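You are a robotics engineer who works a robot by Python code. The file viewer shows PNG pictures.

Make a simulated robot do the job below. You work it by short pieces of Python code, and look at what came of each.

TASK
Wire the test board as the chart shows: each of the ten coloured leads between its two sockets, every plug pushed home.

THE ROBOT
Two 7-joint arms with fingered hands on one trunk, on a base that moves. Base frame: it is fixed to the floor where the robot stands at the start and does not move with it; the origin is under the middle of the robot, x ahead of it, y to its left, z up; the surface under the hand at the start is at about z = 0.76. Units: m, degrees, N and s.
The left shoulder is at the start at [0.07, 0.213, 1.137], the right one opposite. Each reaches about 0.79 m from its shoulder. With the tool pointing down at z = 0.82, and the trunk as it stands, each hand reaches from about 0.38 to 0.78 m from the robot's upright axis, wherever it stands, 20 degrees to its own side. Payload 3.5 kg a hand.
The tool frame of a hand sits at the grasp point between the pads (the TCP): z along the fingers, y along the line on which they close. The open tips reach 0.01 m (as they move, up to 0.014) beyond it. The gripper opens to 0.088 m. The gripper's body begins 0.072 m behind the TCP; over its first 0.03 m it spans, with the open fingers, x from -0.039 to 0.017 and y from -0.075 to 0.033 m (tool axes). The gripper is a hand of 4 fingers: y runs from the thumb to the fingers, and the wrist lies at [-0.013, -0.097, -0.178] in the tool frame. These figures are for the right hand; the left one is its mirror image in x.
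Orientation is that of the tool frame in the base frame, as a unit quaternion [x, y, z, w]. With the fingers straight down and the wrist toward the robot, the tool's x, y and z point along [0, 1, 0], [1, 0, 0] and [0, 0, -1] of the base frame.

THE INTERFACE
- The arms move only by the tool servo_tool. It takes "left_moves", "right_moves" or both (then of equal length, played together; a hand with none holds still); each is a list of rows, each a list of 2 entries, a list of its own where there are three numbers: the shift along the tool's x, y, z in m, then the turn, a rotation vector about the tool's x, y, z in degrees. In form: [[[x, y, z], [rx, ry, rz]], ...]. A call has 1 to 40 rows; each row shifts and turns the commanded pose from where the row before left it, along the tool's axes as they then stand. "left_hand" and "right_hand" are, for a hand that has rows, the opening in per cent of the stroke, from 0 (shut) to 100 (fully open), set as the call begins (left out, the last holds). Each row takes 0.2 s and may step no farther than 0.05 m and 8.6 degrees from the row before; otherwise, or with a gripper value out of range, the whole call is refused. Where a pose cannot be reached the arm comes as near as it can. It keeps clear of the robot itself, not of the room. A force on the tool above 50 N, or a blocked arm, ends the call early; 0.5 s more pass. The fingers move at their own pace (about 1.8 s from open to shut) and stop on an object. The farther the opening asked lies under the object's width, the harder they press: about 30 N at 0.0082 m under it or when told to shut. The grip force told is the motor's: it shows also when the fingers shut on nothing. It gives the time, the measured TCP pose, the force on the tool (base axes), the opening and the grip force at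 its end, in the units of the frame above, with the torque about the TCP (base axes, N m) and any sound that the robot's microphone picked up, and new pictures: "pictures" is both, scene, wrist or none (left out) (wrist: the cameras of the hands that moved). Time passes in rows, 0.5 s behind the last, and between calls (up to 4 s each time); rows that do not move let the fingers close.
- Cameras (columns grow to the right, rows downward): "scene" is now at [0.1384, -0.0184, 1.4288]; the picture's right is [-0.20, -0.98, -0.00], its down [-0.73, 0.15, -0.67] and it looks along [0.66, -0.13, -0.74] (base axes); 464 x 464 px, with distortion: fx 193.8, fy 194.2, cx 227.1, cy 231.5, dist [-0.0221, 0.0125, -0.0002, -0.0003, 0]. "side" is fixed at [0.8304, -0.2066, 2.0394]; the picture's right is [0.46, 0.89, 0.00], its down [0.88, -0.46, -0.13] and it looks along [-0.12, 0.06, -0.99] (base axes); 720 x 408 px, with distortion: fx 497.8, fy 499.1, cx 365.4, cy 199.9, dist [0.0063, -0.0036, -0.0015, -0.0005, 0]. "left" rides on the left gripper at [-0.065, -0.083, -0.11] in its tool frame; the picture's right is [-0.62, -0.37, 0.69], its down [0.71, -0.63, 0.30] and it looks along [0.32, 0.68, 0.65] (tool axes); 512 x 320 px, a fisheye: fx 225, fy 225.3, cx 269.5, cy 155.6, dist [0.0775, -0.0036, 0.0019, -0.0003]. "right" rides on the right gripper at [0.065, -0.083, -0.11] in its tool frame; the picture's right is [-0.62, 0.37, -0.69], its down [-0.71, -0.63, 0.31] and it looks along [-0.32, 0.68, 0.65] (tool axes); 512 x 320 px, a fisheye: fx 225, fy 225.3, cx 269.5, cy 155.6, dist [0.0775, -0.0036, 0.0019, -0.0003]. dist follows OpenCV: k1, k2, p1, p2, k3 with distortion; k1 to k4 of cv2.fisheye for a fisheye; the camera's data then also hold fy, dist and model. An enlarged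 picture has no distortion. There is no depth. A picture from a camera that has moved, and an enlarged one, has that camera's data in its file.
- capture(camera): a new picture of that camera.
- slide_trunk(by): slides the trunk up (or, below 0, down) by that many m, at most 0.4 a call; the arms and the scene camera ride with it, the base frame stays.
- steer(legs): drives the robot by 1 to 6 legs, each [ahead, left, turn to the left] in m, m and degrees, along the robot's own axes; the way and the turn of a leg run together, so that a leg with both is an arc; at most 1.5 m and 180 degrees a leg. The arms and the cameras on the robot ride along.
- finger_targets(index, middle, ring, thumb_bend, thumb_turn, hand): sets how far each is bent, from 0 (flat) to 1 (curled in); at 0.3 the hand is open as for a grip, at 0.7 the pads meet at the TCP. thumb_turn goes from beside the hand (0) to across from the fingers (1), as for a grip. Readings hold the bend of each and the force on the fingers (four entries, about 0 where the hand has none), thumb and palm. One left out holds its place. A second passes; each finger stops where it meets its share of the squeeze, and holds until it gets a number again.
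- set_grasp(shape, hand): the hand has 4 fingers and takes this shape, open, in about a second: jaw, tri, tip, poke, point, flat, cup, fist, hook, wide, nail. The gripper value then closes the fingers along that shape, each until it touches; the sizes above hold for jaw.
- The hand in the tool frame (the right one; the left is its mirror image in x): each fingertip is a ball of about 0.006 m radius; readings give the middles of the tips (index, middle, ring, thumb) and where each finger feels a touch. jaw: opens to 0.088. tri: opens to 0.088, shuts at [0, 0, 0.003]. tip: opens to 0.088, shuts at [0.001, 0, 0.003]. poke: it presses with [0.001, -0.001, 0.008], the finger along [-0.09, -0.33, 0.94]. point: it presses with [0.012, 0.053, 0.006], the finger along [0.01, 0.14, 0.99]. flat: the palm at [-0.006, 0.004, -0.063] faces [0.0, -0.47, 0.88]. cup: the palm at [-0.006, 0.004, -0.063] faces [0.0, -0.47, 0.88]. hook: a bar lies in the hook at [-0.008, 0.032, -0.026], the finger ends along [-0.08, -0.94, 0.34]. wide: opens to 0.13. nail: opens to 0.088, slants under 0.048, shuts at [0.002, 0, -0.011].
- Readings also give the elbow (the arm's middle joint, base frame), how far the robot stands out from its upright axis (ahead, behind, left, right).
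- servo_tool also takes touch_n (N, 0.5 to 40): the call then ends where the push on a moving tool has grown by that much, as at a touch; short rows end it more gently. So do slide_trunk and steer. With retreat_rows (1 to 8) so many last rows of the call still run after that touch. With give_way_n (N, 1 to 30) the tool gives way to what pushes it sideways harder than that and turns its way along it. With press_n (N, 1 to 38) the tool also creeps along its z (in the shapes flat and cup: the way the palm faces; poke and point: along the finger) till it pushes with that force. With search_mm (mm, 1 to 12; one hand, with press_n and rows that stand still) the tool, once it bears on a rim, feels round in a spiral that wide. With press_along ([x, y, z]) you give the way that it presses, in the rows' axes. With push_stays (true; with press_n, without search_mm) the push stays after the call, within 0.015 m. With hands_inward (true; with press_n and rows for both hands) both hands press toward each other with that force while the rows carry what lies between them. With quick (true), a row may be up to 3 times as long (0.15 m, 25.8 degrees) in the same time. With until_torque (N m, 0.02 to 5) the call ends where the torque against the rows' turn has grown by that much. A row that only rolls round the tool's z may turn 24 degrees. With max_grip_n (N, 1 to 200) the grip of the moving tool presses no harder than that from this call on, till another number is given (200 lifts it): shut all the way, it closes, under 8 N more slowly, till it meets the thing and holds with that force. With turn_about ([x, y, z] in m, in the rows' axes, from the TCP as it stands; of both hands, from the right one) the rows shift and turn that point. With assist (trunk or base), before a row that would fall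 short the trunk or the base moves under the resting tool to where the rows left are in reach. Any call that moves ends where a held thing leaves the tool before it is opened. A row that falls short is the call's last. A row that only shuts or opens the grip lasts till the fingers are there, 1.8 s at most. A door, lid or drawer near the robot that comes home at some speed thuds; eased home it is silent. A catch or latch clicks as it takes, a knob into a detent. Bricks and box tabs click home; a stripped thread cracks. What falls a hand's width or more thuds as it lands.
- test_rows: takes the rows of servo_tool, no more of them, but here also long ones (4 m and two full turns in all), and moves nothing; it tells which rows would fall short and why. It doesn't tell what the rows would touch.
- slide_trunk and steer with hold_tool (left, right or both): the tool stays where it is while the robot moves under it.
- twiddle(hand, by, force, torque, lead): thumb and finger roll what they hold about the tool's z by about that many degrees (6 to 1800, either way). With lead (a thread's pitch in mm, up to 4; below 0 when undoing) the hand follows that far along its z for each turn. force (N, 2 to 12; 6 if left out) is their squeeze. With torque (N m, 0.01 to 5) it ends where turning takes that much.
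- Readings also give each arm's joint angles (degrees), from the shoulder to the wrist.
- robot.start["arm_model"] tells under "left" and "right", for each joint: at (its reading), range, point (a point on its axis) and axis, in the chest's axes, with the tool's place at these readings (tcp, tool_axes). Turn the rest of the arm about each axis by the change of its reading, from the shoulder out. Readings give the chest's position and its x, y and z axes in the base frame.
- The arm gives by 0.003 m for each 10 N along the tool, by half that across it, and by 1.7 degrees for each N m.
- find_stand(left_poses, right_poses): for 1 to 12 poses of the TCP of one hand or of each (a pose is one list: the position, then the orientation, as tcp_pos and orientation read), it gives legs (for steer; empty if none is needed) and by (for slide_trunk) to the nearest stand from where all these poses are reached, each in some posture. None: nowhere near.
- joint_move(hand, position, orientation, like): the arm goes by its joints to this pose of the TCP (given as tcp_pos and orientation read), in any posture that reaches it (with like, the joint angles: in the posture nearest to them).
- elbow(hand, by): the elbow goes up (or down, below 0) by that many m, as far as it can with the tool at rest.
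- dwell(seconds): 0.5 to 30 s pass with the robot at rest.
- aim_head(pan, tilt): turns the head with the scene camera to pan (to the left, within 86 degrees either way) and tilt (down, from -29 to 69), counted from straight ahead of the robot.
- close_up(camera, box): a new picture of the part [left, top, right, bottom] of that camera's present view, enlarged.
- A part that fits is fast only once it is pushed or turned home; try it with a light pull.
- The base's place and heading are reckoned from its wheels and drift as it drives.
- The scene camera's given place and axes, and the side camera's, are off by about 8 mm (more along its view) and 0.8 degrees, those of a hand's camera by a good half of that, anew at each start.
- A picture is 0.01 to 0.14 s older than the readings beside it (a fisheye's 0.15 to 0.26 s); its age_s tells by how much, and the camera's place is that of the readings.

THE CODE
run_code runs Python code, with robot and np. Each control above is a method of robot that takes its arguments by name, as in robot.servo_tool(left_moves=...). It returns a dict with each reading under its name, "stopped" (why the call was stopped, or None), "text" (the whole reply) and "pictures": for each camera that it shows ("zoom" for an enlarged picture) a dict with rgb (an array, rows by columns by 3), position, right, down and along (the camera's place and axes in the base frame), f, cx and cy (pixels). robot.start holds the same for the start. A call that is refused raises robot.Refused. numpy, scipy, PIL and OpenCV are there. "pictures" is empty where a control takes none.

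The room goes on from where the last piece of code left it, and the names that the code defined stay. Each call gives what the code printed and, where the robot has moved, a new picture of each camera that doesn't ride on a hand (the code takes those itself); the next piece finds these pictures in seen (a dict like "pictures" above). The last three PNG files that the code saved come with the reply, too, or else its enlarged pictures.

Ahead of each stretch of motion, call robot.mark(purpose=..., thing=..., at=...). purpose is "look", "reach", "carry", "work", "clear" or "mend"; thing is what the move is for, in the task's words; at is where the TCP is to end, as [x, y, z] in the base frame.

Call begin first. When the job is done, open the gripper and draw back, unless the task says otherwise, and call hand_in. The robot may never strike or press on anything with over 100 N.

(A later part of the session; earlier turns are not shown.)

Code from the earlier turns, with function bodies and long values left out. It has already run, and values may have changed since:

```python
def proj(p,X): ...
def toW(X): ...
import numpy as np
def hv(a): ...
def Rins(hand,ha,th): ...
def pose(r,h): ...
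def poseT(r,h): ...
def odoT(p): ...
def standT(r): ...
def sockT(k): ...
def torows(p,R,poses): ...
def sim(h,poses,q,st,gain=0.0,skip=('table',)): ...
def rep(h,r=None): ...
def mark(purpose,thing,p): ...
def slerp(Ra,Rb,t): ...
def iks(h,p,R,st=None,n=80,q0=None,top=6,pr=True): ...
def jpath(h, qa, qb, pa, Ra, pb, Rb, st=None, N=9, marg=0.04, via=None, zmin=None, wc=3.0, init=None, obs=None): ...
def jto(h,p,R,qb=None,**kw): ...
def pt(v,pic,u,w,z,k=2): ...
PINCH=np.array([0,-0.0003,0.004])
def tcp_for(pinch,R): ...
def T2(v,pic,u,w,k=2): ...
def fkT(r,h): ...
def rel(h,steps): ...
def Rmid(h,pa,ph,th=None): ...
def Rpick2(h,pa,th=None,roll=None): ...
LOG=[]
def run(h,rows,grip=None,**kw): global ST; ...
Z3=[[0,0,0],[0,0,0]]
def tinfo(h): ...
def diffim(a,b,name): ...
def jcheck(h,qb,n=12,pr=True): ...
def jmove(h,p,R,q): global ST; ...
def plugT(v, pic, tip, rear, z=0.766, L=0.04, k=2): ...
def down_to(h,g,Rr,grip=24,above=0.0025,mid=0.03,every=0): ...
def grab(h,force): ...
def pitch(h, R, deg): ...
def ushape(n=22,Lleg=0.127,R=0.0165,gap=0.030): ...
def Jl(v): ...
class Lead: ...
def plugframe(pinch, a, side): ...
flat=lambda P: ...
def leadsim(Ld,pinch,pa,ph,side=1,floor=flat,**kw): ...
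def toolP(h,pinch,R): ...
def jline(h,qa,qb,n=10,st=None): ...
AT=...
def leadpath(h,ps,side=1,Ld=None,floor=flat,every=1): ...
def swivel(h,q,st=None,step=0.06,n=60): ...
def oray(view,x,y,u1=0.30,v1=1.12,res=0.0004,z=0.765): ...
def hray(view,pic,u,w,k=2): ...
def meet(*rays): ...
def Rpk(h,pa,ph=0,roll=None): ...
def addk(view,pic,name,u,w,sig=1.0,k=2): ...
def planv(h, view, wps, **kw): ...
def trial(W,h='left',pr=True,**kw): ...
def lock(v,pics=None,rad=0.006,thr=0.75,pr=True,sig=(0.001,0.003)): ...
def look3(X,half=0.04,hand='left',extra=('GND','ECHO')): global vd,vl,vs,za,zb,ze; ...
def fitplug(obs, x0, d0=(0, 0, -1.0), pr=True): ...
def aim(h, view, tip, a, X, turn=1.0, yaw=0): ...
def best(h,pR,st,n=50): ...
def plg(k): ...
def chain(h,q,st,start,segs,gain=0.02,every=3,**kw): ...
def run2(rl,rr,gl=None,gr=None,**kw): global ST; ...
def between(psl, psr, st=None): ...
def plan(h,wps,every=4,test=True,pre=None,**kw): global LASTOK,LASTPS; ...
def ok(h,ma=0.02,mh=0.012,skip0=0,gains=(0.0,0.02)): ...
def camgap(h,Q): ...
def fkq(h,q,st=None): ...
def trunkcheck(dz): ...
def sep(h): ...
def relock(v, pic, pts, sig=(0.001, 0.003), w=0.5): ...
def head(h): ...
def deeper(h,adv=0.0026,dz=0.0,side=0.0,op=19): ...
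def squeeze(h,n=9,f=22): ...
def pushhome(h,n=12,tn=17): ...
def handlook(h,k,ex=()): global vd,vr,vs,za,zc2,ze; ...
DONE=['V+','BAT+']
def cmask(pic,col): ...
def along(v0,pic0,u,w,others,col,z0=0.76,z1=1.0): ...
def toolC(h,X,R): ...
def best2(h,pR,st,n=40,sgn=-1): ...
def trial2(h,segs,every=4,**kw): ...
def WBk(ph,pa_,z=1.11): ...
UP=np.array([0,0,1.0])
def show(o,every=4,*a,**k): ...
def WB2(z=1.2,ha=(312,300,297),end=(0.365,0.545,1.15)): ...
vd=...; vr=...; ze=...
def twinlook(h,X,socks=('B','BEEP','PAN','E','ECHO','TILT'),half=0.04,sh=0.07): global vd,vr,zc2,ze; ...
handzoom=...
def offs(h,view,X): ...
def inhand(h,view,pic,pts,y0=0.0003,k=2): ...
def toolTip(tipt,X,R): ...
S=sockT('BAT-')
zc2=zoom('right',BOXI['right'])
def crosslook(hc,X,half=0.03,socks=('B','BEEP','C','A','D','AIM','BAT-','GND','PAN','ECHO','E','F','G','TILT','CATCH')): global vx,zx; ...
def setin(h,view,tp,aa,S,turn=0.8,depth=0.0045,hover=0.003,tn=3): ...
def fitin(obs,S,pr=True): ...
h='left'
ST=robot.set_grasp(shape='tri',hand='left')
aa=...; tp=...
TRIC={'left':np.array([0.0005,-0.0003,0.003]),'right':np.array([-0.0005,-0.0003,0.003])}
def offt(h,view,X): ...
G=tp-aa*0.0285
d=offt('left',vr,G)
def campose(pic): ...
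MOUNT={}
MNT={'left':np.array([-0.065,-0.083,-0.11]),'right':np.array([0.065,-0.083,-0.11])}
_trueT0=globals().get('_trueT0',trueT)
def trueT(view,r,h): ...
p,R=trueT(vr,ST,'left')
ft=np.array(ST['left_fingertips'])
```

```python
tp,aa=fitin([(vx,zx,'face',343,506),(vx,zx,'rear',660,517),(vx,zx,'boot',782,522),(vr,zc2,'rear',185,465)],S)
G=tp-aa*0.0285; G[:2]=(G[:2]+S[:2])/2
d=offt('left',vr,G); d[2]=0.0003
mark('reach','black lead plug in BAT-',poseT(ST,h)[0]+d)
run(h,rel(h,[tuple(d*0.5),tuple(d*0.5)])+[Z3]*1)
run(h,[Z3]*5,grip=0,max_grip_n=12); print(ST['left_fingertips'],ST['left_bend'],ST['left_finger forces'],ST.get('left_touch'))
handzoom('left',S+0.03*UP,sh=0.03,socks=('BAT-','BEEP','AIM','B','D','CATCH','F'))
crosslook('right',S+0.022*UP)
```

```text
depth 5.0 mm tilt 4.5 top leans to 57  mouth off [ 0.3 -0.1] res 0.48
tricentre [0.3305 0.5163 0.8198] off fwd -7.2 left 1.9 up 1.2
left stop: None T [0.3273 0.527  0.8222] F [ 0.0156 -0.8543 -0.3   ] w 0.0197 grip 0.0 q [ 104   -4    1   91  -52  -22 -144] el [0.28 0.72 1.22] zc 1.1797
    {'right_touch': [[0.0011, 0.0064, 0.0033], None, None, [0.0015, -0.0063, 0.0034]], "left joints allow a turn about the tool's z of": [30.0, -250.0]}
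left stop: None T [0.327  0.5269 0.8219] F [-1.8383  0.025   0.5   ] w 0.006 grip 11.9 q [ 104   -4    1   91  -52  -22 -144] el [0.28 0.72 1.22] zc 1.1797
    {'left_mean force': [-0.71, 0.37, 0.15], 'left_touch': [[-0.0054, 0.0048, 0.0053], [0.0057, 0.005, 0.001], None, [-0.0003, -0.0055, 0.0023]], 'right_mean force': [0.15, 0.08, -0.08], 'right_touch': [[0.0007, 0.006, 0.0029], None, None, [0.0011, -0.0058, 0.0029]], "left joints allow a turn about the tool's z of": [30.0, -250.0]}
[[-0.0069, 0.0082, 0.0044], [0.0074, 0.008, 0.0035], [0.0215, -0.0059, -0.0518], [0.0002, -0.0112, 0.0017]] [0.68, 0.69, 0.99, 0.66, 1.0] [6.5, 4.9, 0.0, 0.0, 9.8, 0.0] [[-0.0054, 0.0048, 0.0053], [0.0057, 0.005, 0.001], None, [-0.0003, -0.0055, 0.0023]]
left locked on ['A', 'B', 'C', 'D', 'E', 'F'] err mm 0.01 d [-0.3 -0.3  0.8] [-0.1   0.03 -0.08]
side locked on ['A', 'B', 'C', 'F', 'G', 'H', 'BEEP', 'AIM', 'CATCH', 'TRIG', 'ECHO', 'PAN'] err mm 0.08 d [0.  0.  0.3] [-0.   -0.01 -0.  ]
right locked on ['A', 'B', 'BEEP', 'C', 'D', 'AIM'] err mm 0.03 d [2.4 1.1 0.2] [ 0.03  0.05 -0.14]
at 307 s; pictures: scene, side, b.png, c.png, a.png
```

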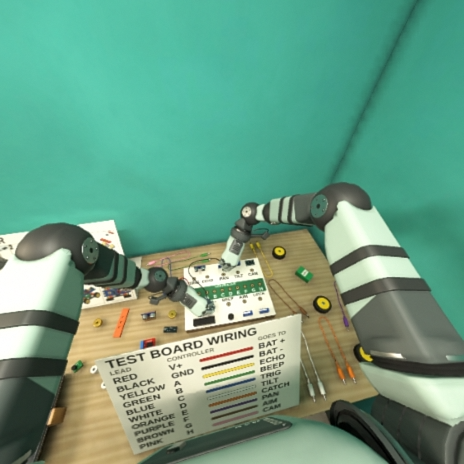

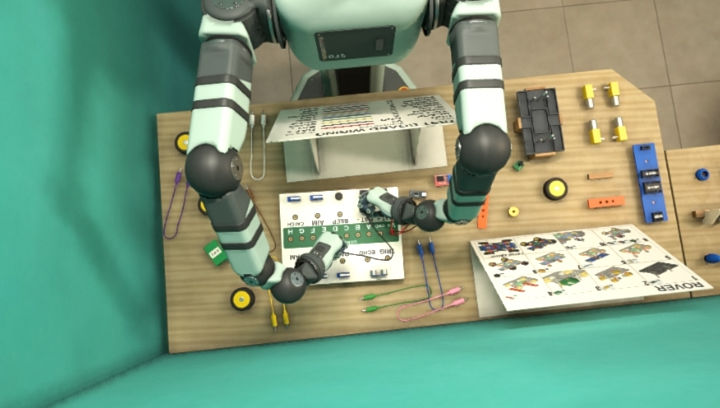

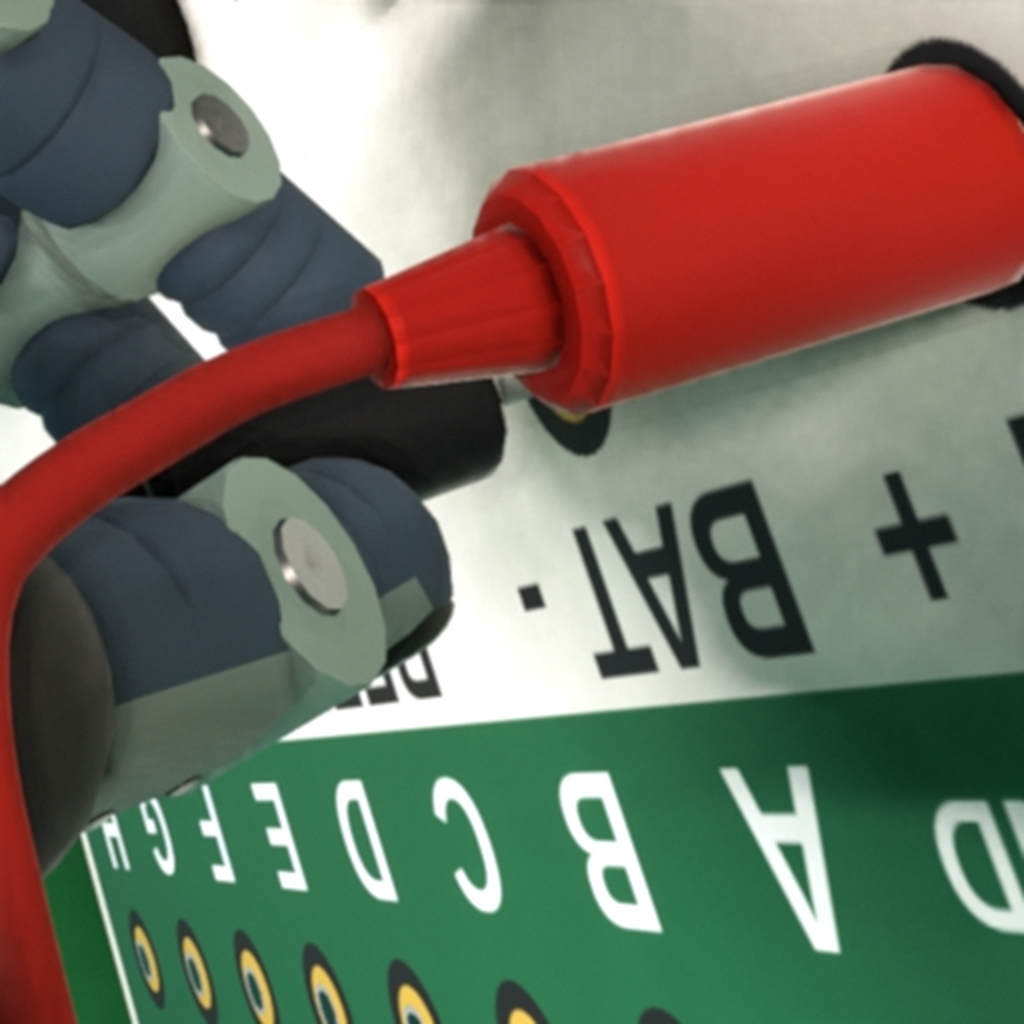

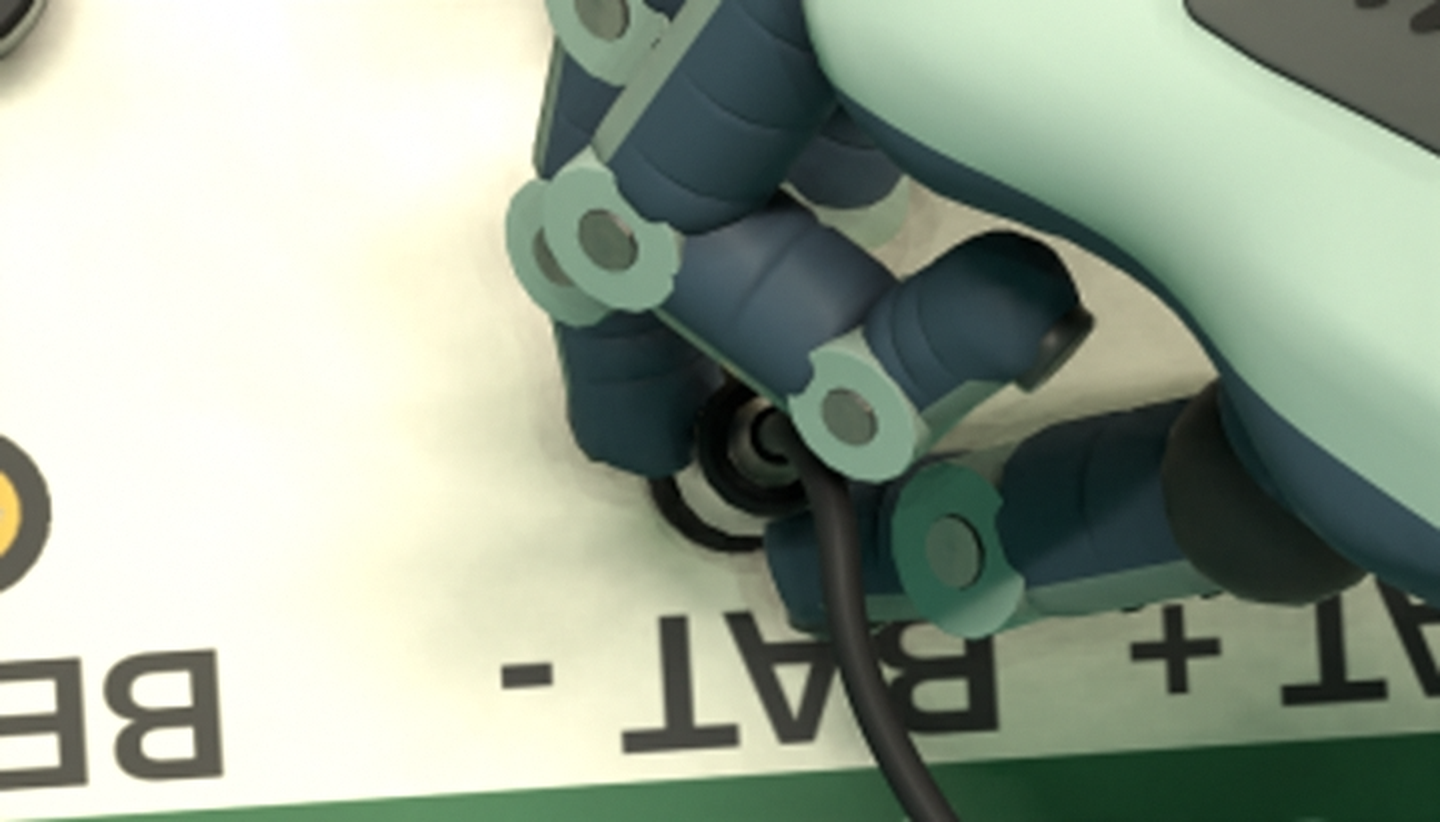

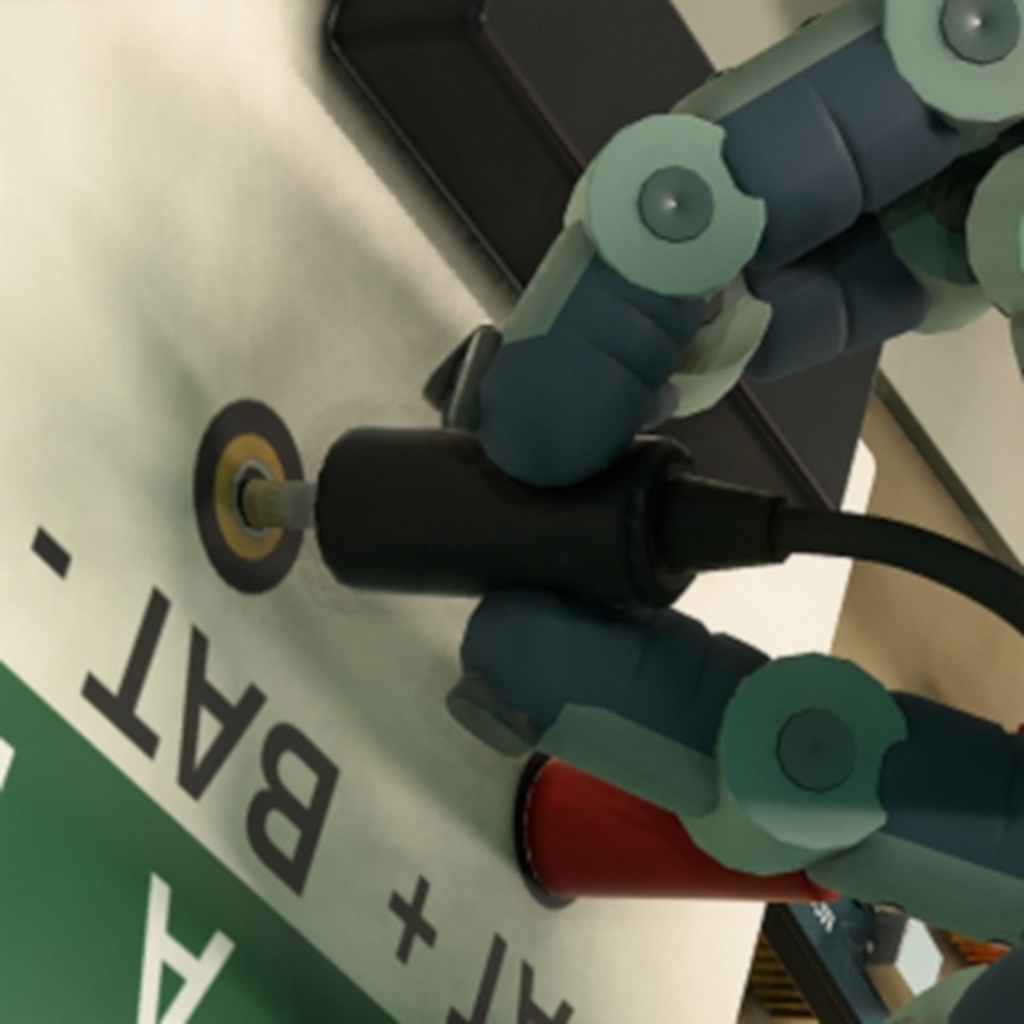

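```python
mark('work','black lead plug into BAT-',poseT(ST,h)[0]-0.011*UP)
run(h,[Z3]*1+rel(h,[(-0.0004,-0.0007,-0.0005),(-0.0004,-0.0007,-0.001)]+[(0,0,-0.0015)]*8),grip=0,max_grip_n=22,touch_n=20)
print(ST['left_fingertips'],ST['left_finger forces'],ST.get('left_touch'),'heard',ST.get('heard'))
handzoom('left',S+0.03*UP,sh=0.03,socks=('BAT-','BEEP','AIM','B','D','CATCH','F'))
crosslook('right',S+0.022*UP)
```

```text
left stop: None T [0.3274 0.5261 0.8142] F [-4.1844  3.5058 11.3   ] w 0.0044 grip 21.8 q [ 102   -4    1   90  -52  -22 -144] el [0.27 0.72 1.22] zc 1.1815
    {'left_touch': [[-0.0028, 0.0053, 0.0039], [0.0084, 0.0054, 0.0024], None, [0.003, -0.0053, 0.0018]], 'right_touch': [[0.001, 0.0057, 0.0037], None, None, [0.001, -0.0057, 0.0033]], "left joints allow a turn about the tool's z of": [30.0, -260.0]}
[[-0.0037, 0.0069, 0.0032], [0.0104, 0.0075, 0.0038], [0.0213, -0.0042, -0.0553], [0.0023, -0.0088, 0.0014]] [15.5, 11.6, 0.0, 0.0, 22.3, 0.1] [[-0.0028, 0.0053, 0.0039], [0.0084, 0.0054, 0.0024], None, [0.003, -0.0053, 0.0018]] heard None
left locked on ['A', 'B', 'C', 'D', 'E', 'F'] err mm 0.02 d [0.5 0.3 0. ] [-0.1   0.03 -0.04]
side locked on ['GND', 'A', 'B', 'C', 'F', 'G', 'H', 'BEEP', 'AIM', 'CATCH', 'ECHO', 'PAN'] err mm 0.08 d [0.  0.  0.1] [-0.   -0.01  0.01]
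right locked on ['A', 'B', 'BEEP', 'C', 'D', 'AIM'] err mm 0.03 d [ 0.   0.2 -0. ] [-0.02  0.01 -0.05]
at 310 s; pictures: scene, side, b.png, c.png, a.png
```

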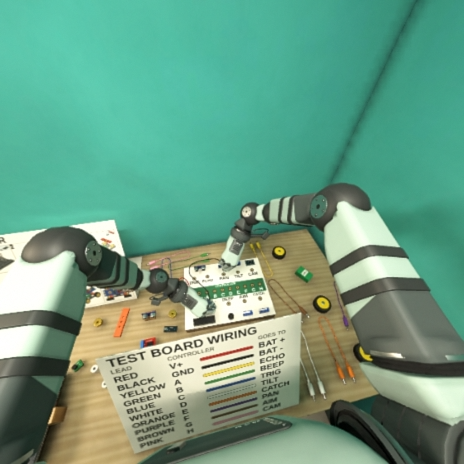

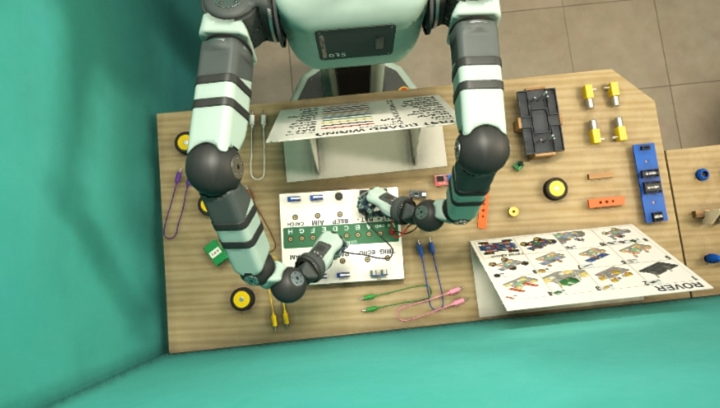

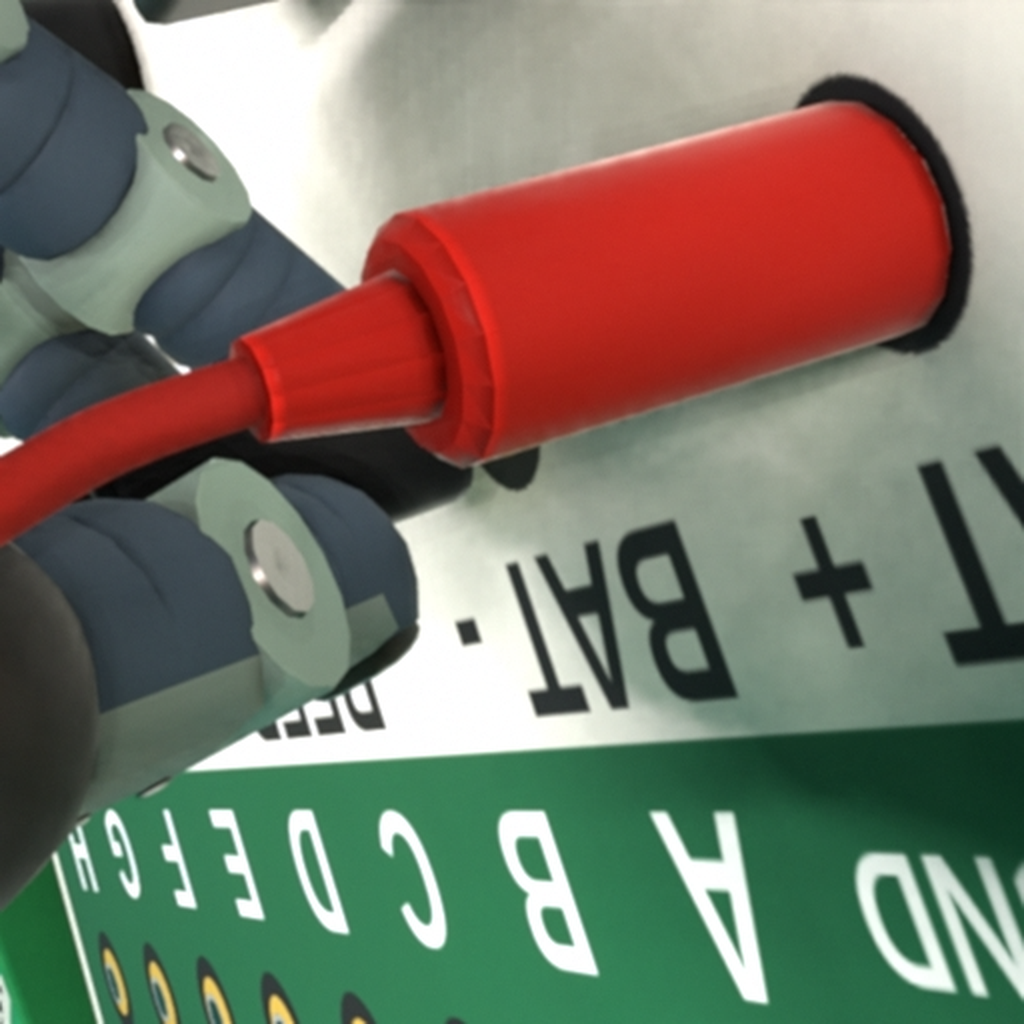

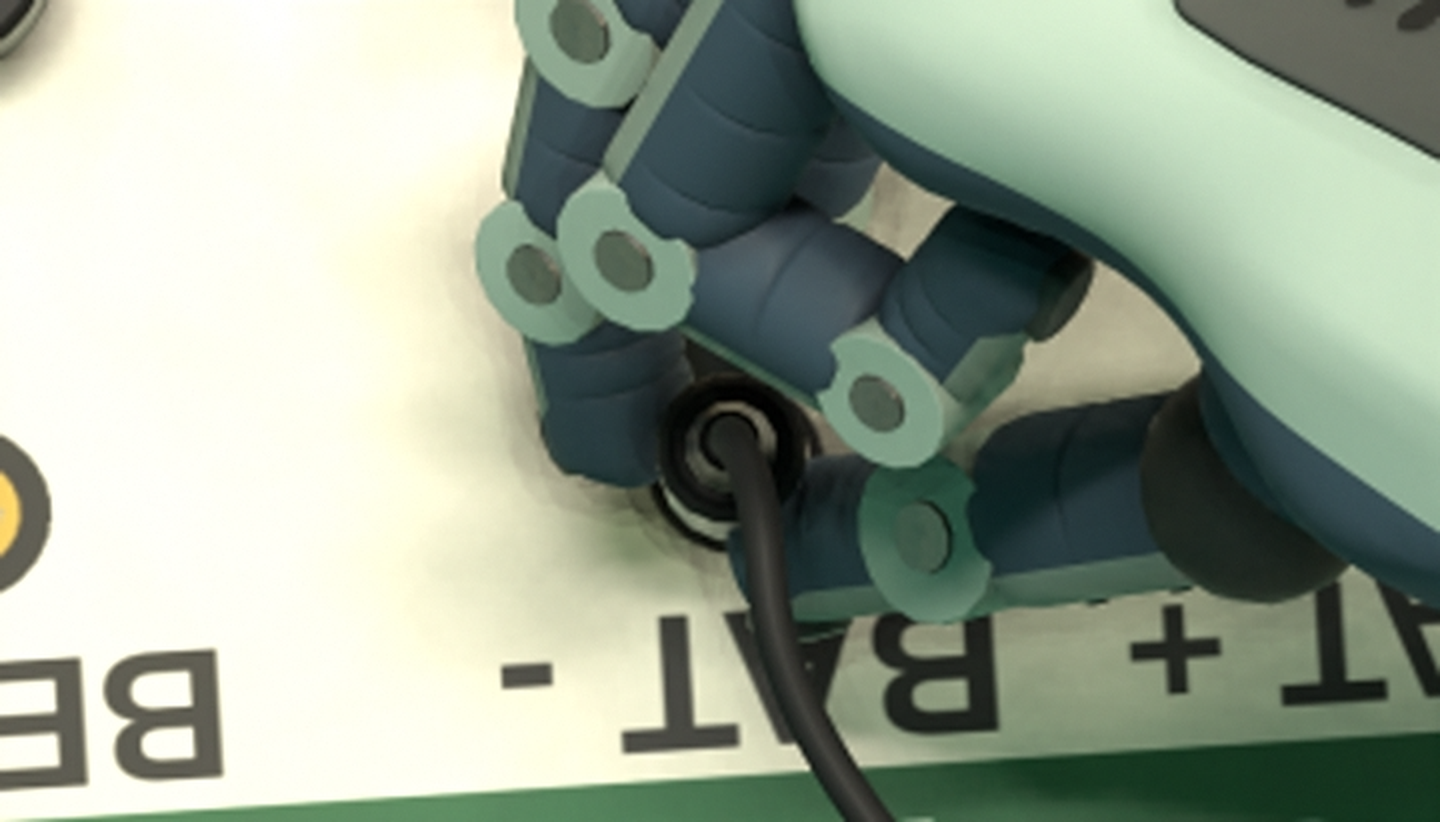

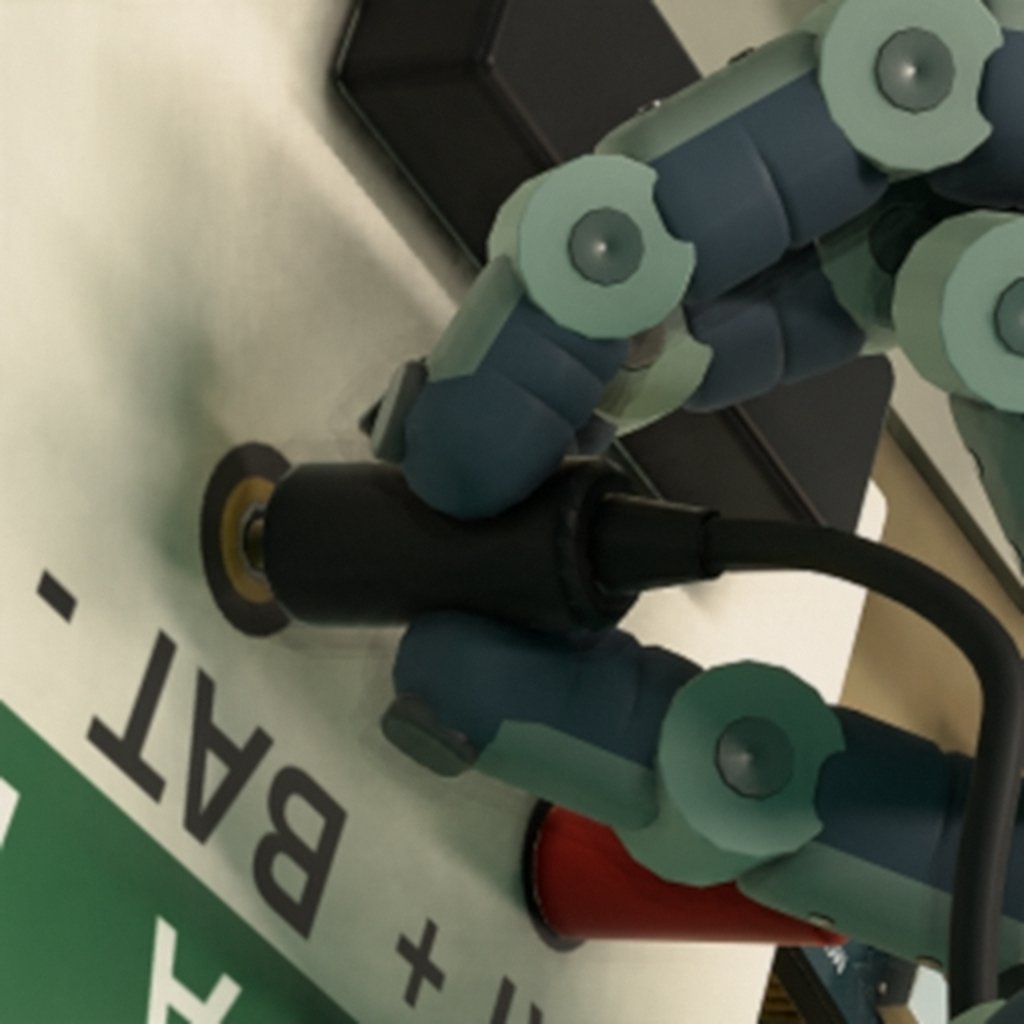

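```python
b=hv(135)*0.0007
run(h,rel(h,[(b[0],b[1],-0.0013)]*3+[(0,0,-0.0013)]*3)+[Z3],touch_n=11)
print(ST['left_fingertips'],ST['left_finger forces'],ST.get('left_touch'),'heard',ST.get('heard'))
handzoom('left',S+0.03*UP,sh=0.03,socks=('BAT-','BEEP','AIM','B','D','CATCH','F'))
crosslook('right',S+0.022*UP)
```

```text
left stop: stopped in row 7 (left hand): the force on the tool changed by as much as was asked; the commanded pose now lies on the row's line, as far along as the tool got T [0.3266 0.5266 0.8117] F [-2.3768  0.0269  4.1   ] w 0.0033 grip 22.2 q [ 102   -4    1   90  -52  -22 -145] el [0.28 0.73 1.21] zc 1.1807
    {'left_touch': [[-0.003, 0.0056, 0.0042], [0.0082, 0.0057, 0.0016], None, [0.0016, -0.0051, 0.0018]], 'right_touch': [[0.0006, 0.0062, 0.0035], None, None, [0.001, -0.0056, 0.0021]], "left joints allow a turn about the tool's z of": [30.0, -260.0], 'heard': 'snap', 'stopped in row 7 (left hand)': "the force on the tool changed by as much as was asked; the commanded pose now lies on the row's line, as far along as the tool got"}
[[-0.0046, 0.0083, 0.0036], [0.0104, 0.0087, 0.0032], [0.0213, -0.0042, -0.0553], [0.0023, -0.0088, 0.0014]] [14.1, 11.2, 0.0, 0.0, 21.0, 0.0] [[-0.003, 0.0056, 0.0042], [0.0082, 0.0057, 0.0016], None, [0.0016, -0.0051, 0.0018]] heard snap
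left locked on ['A', 'B', 'C', 'D', 'E'] err mm 0.03 d [-0.3  0.2 -0.1] [-0.1   0.06 -0.03]
side locked on ['GND', 'A', 'B', 'C', 'F', 'G', 'H', 'BEEP', 'AIM', 'CATCH', 'ECHO', 'PAN'] err mm 0.10 d [0.  0.  0.1] [-0.   -0.01 -0.  ]
right locked on ['B', 'BEEP', 'A', 'C', 'D', 'AIM'] err mm 0.04 d [ 2.2  0.9 -0.6] [ 0.02  0.09 -0.15]
at 312 s; pictures: scene, side, b.png, c.png, a.png
```

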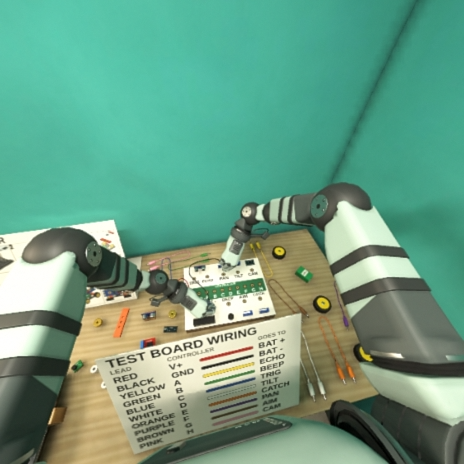

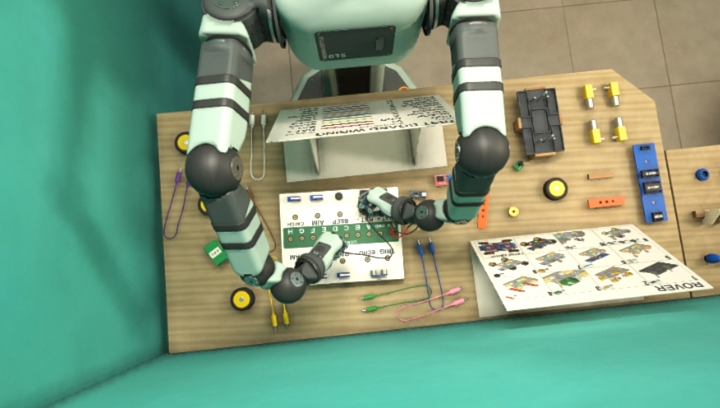

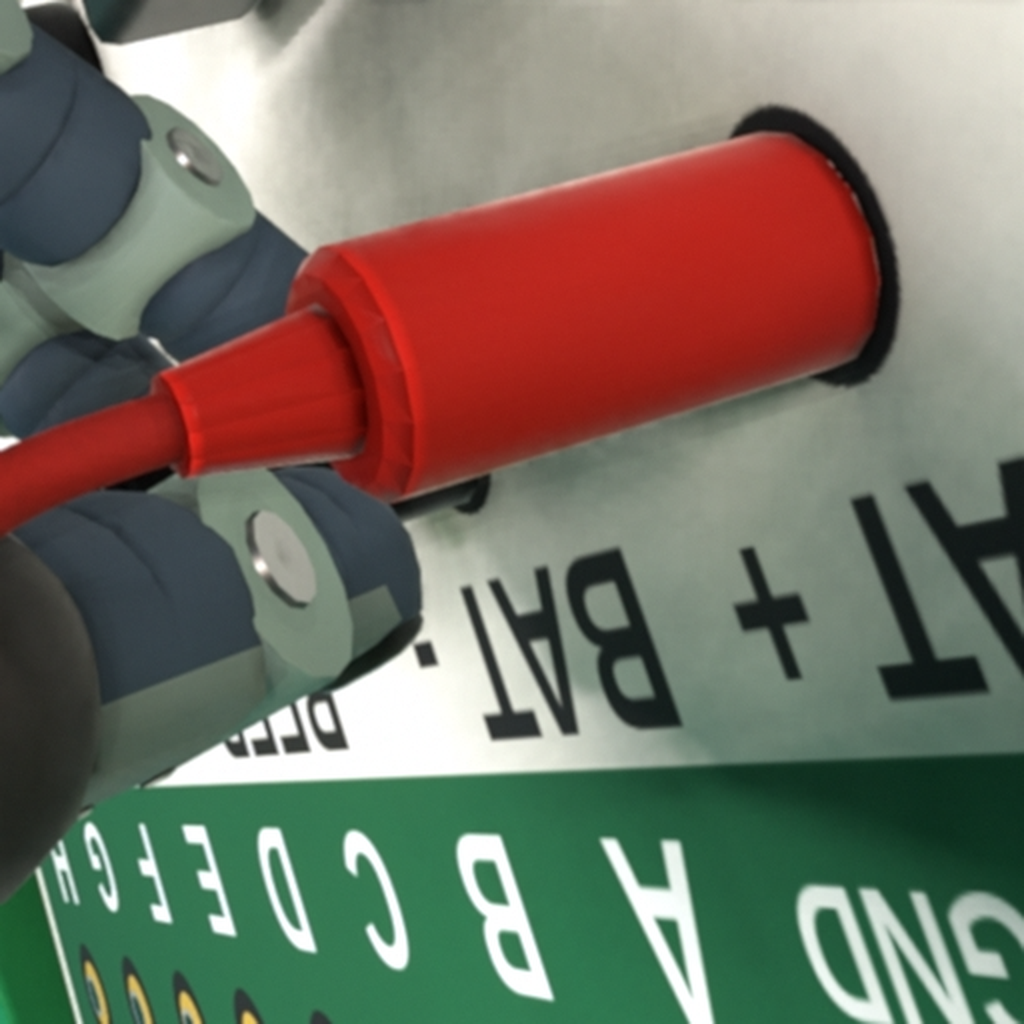

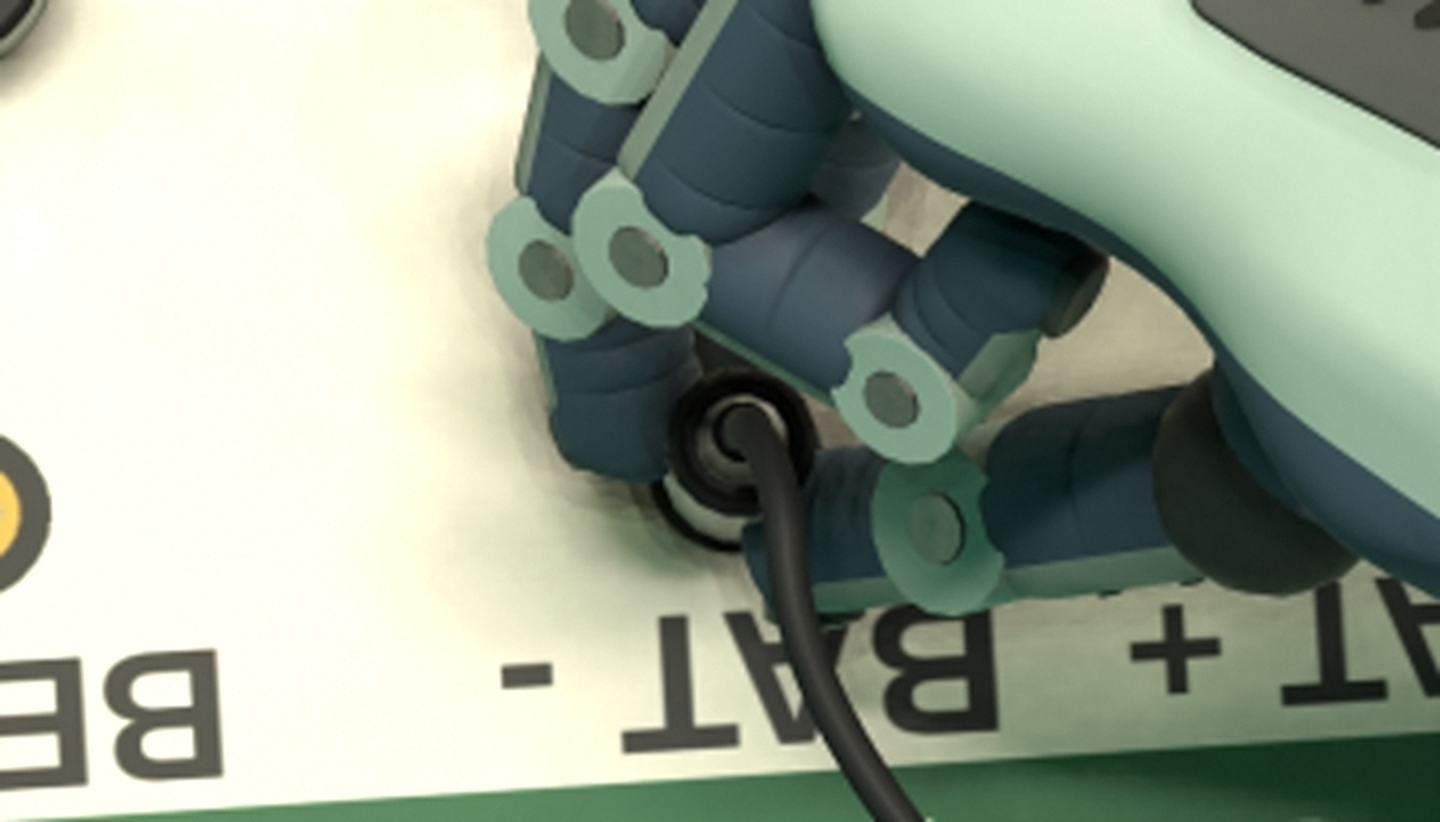

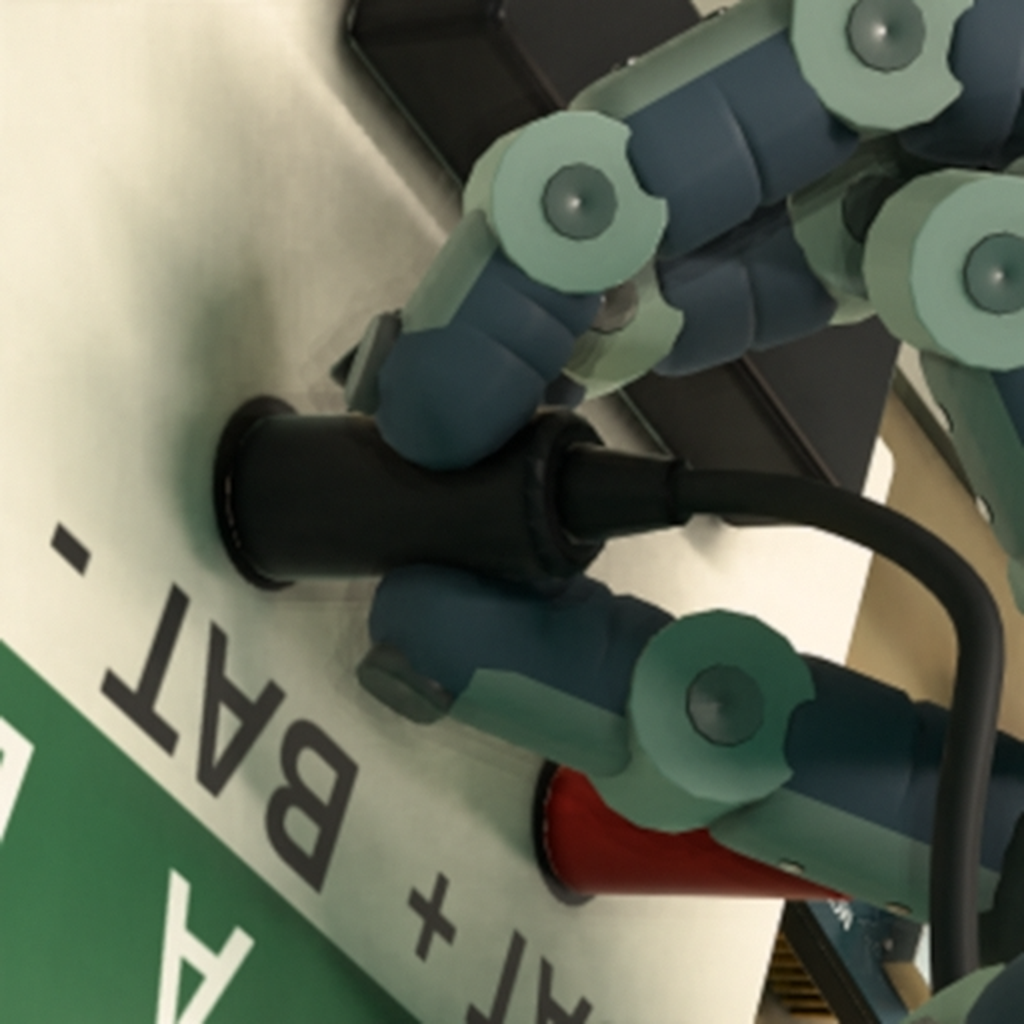

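```python
DONE.append('BAT-')
p,R=poseT(ST,'left'); z_=R[:,2]
WL=[(p-z_*0.018+0.004*UP,R),(p-z_*0.07+0.004*UP,R),toolC('left',(0.31,0.62,0.96),Rins('left',298,38)),toolC('left',(0.325,0.665,0.985),Rins('left',298,38))]
rowsL=plan('left',WL,vmax=0.025,every=0); psl=LASTPS; o1=ok('left',0.02,-0.02)
S=sockT('GND')
tipR=PINCH+AT['right']*0.029
RR=Rins('right',68,45)
WR=[toolTip(tipR,(0.405,0.495,0.86),Rins('right',66,33)),toolTip(tipR,S+np.array([0.002,-0.008,0.045]),RR),toolTip(tipR,S+0.025*UP,RR),toolTip(tipR,S+0.009*UP,RR)]
rowsR=plan('right',WR,vmax=0.016,every=0); psr=LASTPS; o2=ok('right',0.02,0.004)
nw=4
between([poseT(ST,'left')]*2+list(psl),[poseT(ST,'right')]*(nw+2)+list(psr))
```

```text
gain 0.0 arm 0.094 plugs @0 hand 0.003 plugs @0 maxerr 0.000 end q [ 132   11  -15  106  -63  -45 -144]
gain 0.02 arm 0.094 plugs @0 hand 0.003 plugs @0 maxerr 0.000 end q [ 135   20   -5  108  -46  -49 -150]
12 rows: every row is in reach
gain 0.0 arm 0.089 chart @11 hand 0.017 plugs @11 maxerr 0.000 end q [  95    5   16   71  -46  -42 -146]
gain 0.02 arm 0.089 chart @11 hand 0.017 plugs @11 maxerr 0.000 end q [  95    5   17   71  -45  -43 -147]
12 rows: every row is in reach
arms apart 0.098 @0
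at 312 s; pictures: scene, side
```

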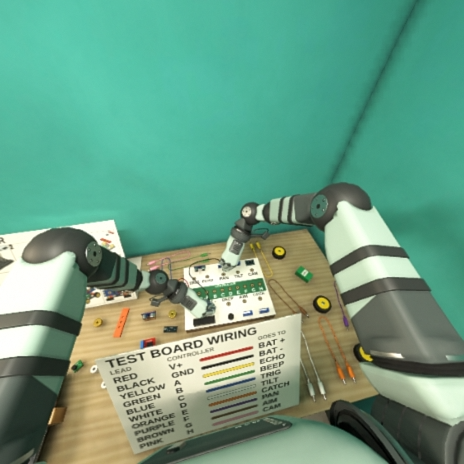

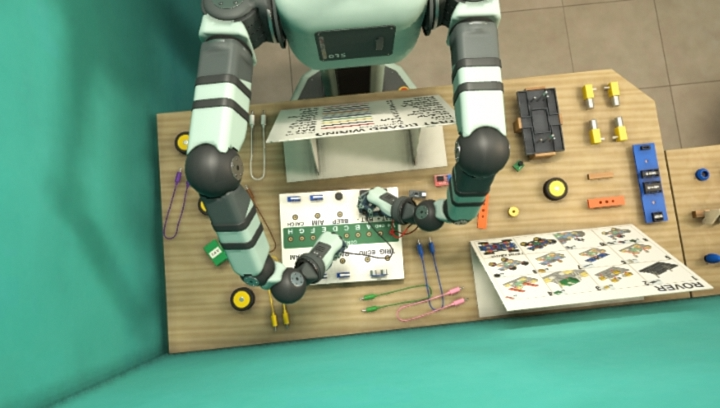

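```python
if o1 and o2:
    mark('carry','black lead to GND',WR[-1][0])
    run2([Z3]*2+rowsL,[Z3]*(nw+2)+rowsR+[Z3]*2,26,None); tinfo('right')
    handzoom('right',S+0.03*UP,sh=0.09,socks=('GND','A','B','BEEP','ECHO','TRIG','C'))
    crosslook('left',S+0.022*UP,half=0.04)
```

```text
left stop: None T [0.3224 0.6683 0.9855] F [ 0.5211  0.3139 -0.5   ] w 0.0241 grip 0.1 q [ 133   10  -15  108  -63  -44 -145] el [0.21 0.8  1.36] zc 1.1808
    {'left_mean force': [-0.21, -0.09, -0.33], 'right_mean force': [0.26, -0.27, 0.17], 'right_touch': [[0.0013, 0.006, 0.003], None, None, [-0.0006, -0.0048, 0.0029]], "left joints allow a turn about the tool's z of": [30.0, -130.0], "right joints allow a turn about the tool's z of": [270.0, -40.0]}
right stop: None T [0.3811 0.5535 0.8372] F [ 0.277  -0.4281 -0.4   ] w 0.0076 grip 7.6 q [  97    4   14   73  -47  -40 -146] el [0.28 0.31 1.19] zc 1.1808
    {'left_mean force': [-0.21, -0.09, -0.33], 'right_mean force': [0.26, -0.27, 0.17], 'right_touch': [[0.0013, 0.006, 0.003], None, None, [-0.0006, -0.0048, 0.0029]], "left joints allow a turn about the tool's z of": [30.0, -130.0], "right joints allow a turn about the tool's z of": [270.0, -40.0]}
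  pinch [0.3825 0.5559 0.8344] ff [7.4, 0.0, 0.1, 0.0, 7.4, 0.0] tips [0.0004, 0.0101, 0.003] [0.0005, -0.0099, 0.0012] touch [[0.0013, 0.006, 0.003], None, None, [-0.0006, -0.0048, 0.0029]] depth [0.0031, None, None, 0.0016]
right locked on ['TRIG', 'ECHO', 'B', 'C'] err mm 0.04 d [1.6 1.9 0.7] [ 0.02  0.13 -0.1 ]
side locked on ['E', 'F', 'BEEP', 'AIM', 'CATCH', 'TRIG', 'ECHO', 'PAN'] err mm 0.05 d [0.  0.  0.1] [ 0.   -0.    0.01]
left locked on ['AIM', 'C', 'CATCH'] err mm 0.01 d [-0.5 -0.2  0.3] [-0.07  0.07 -0.04]
at 317 s; pictures: scene, side, b.png, c.png, a.png
```

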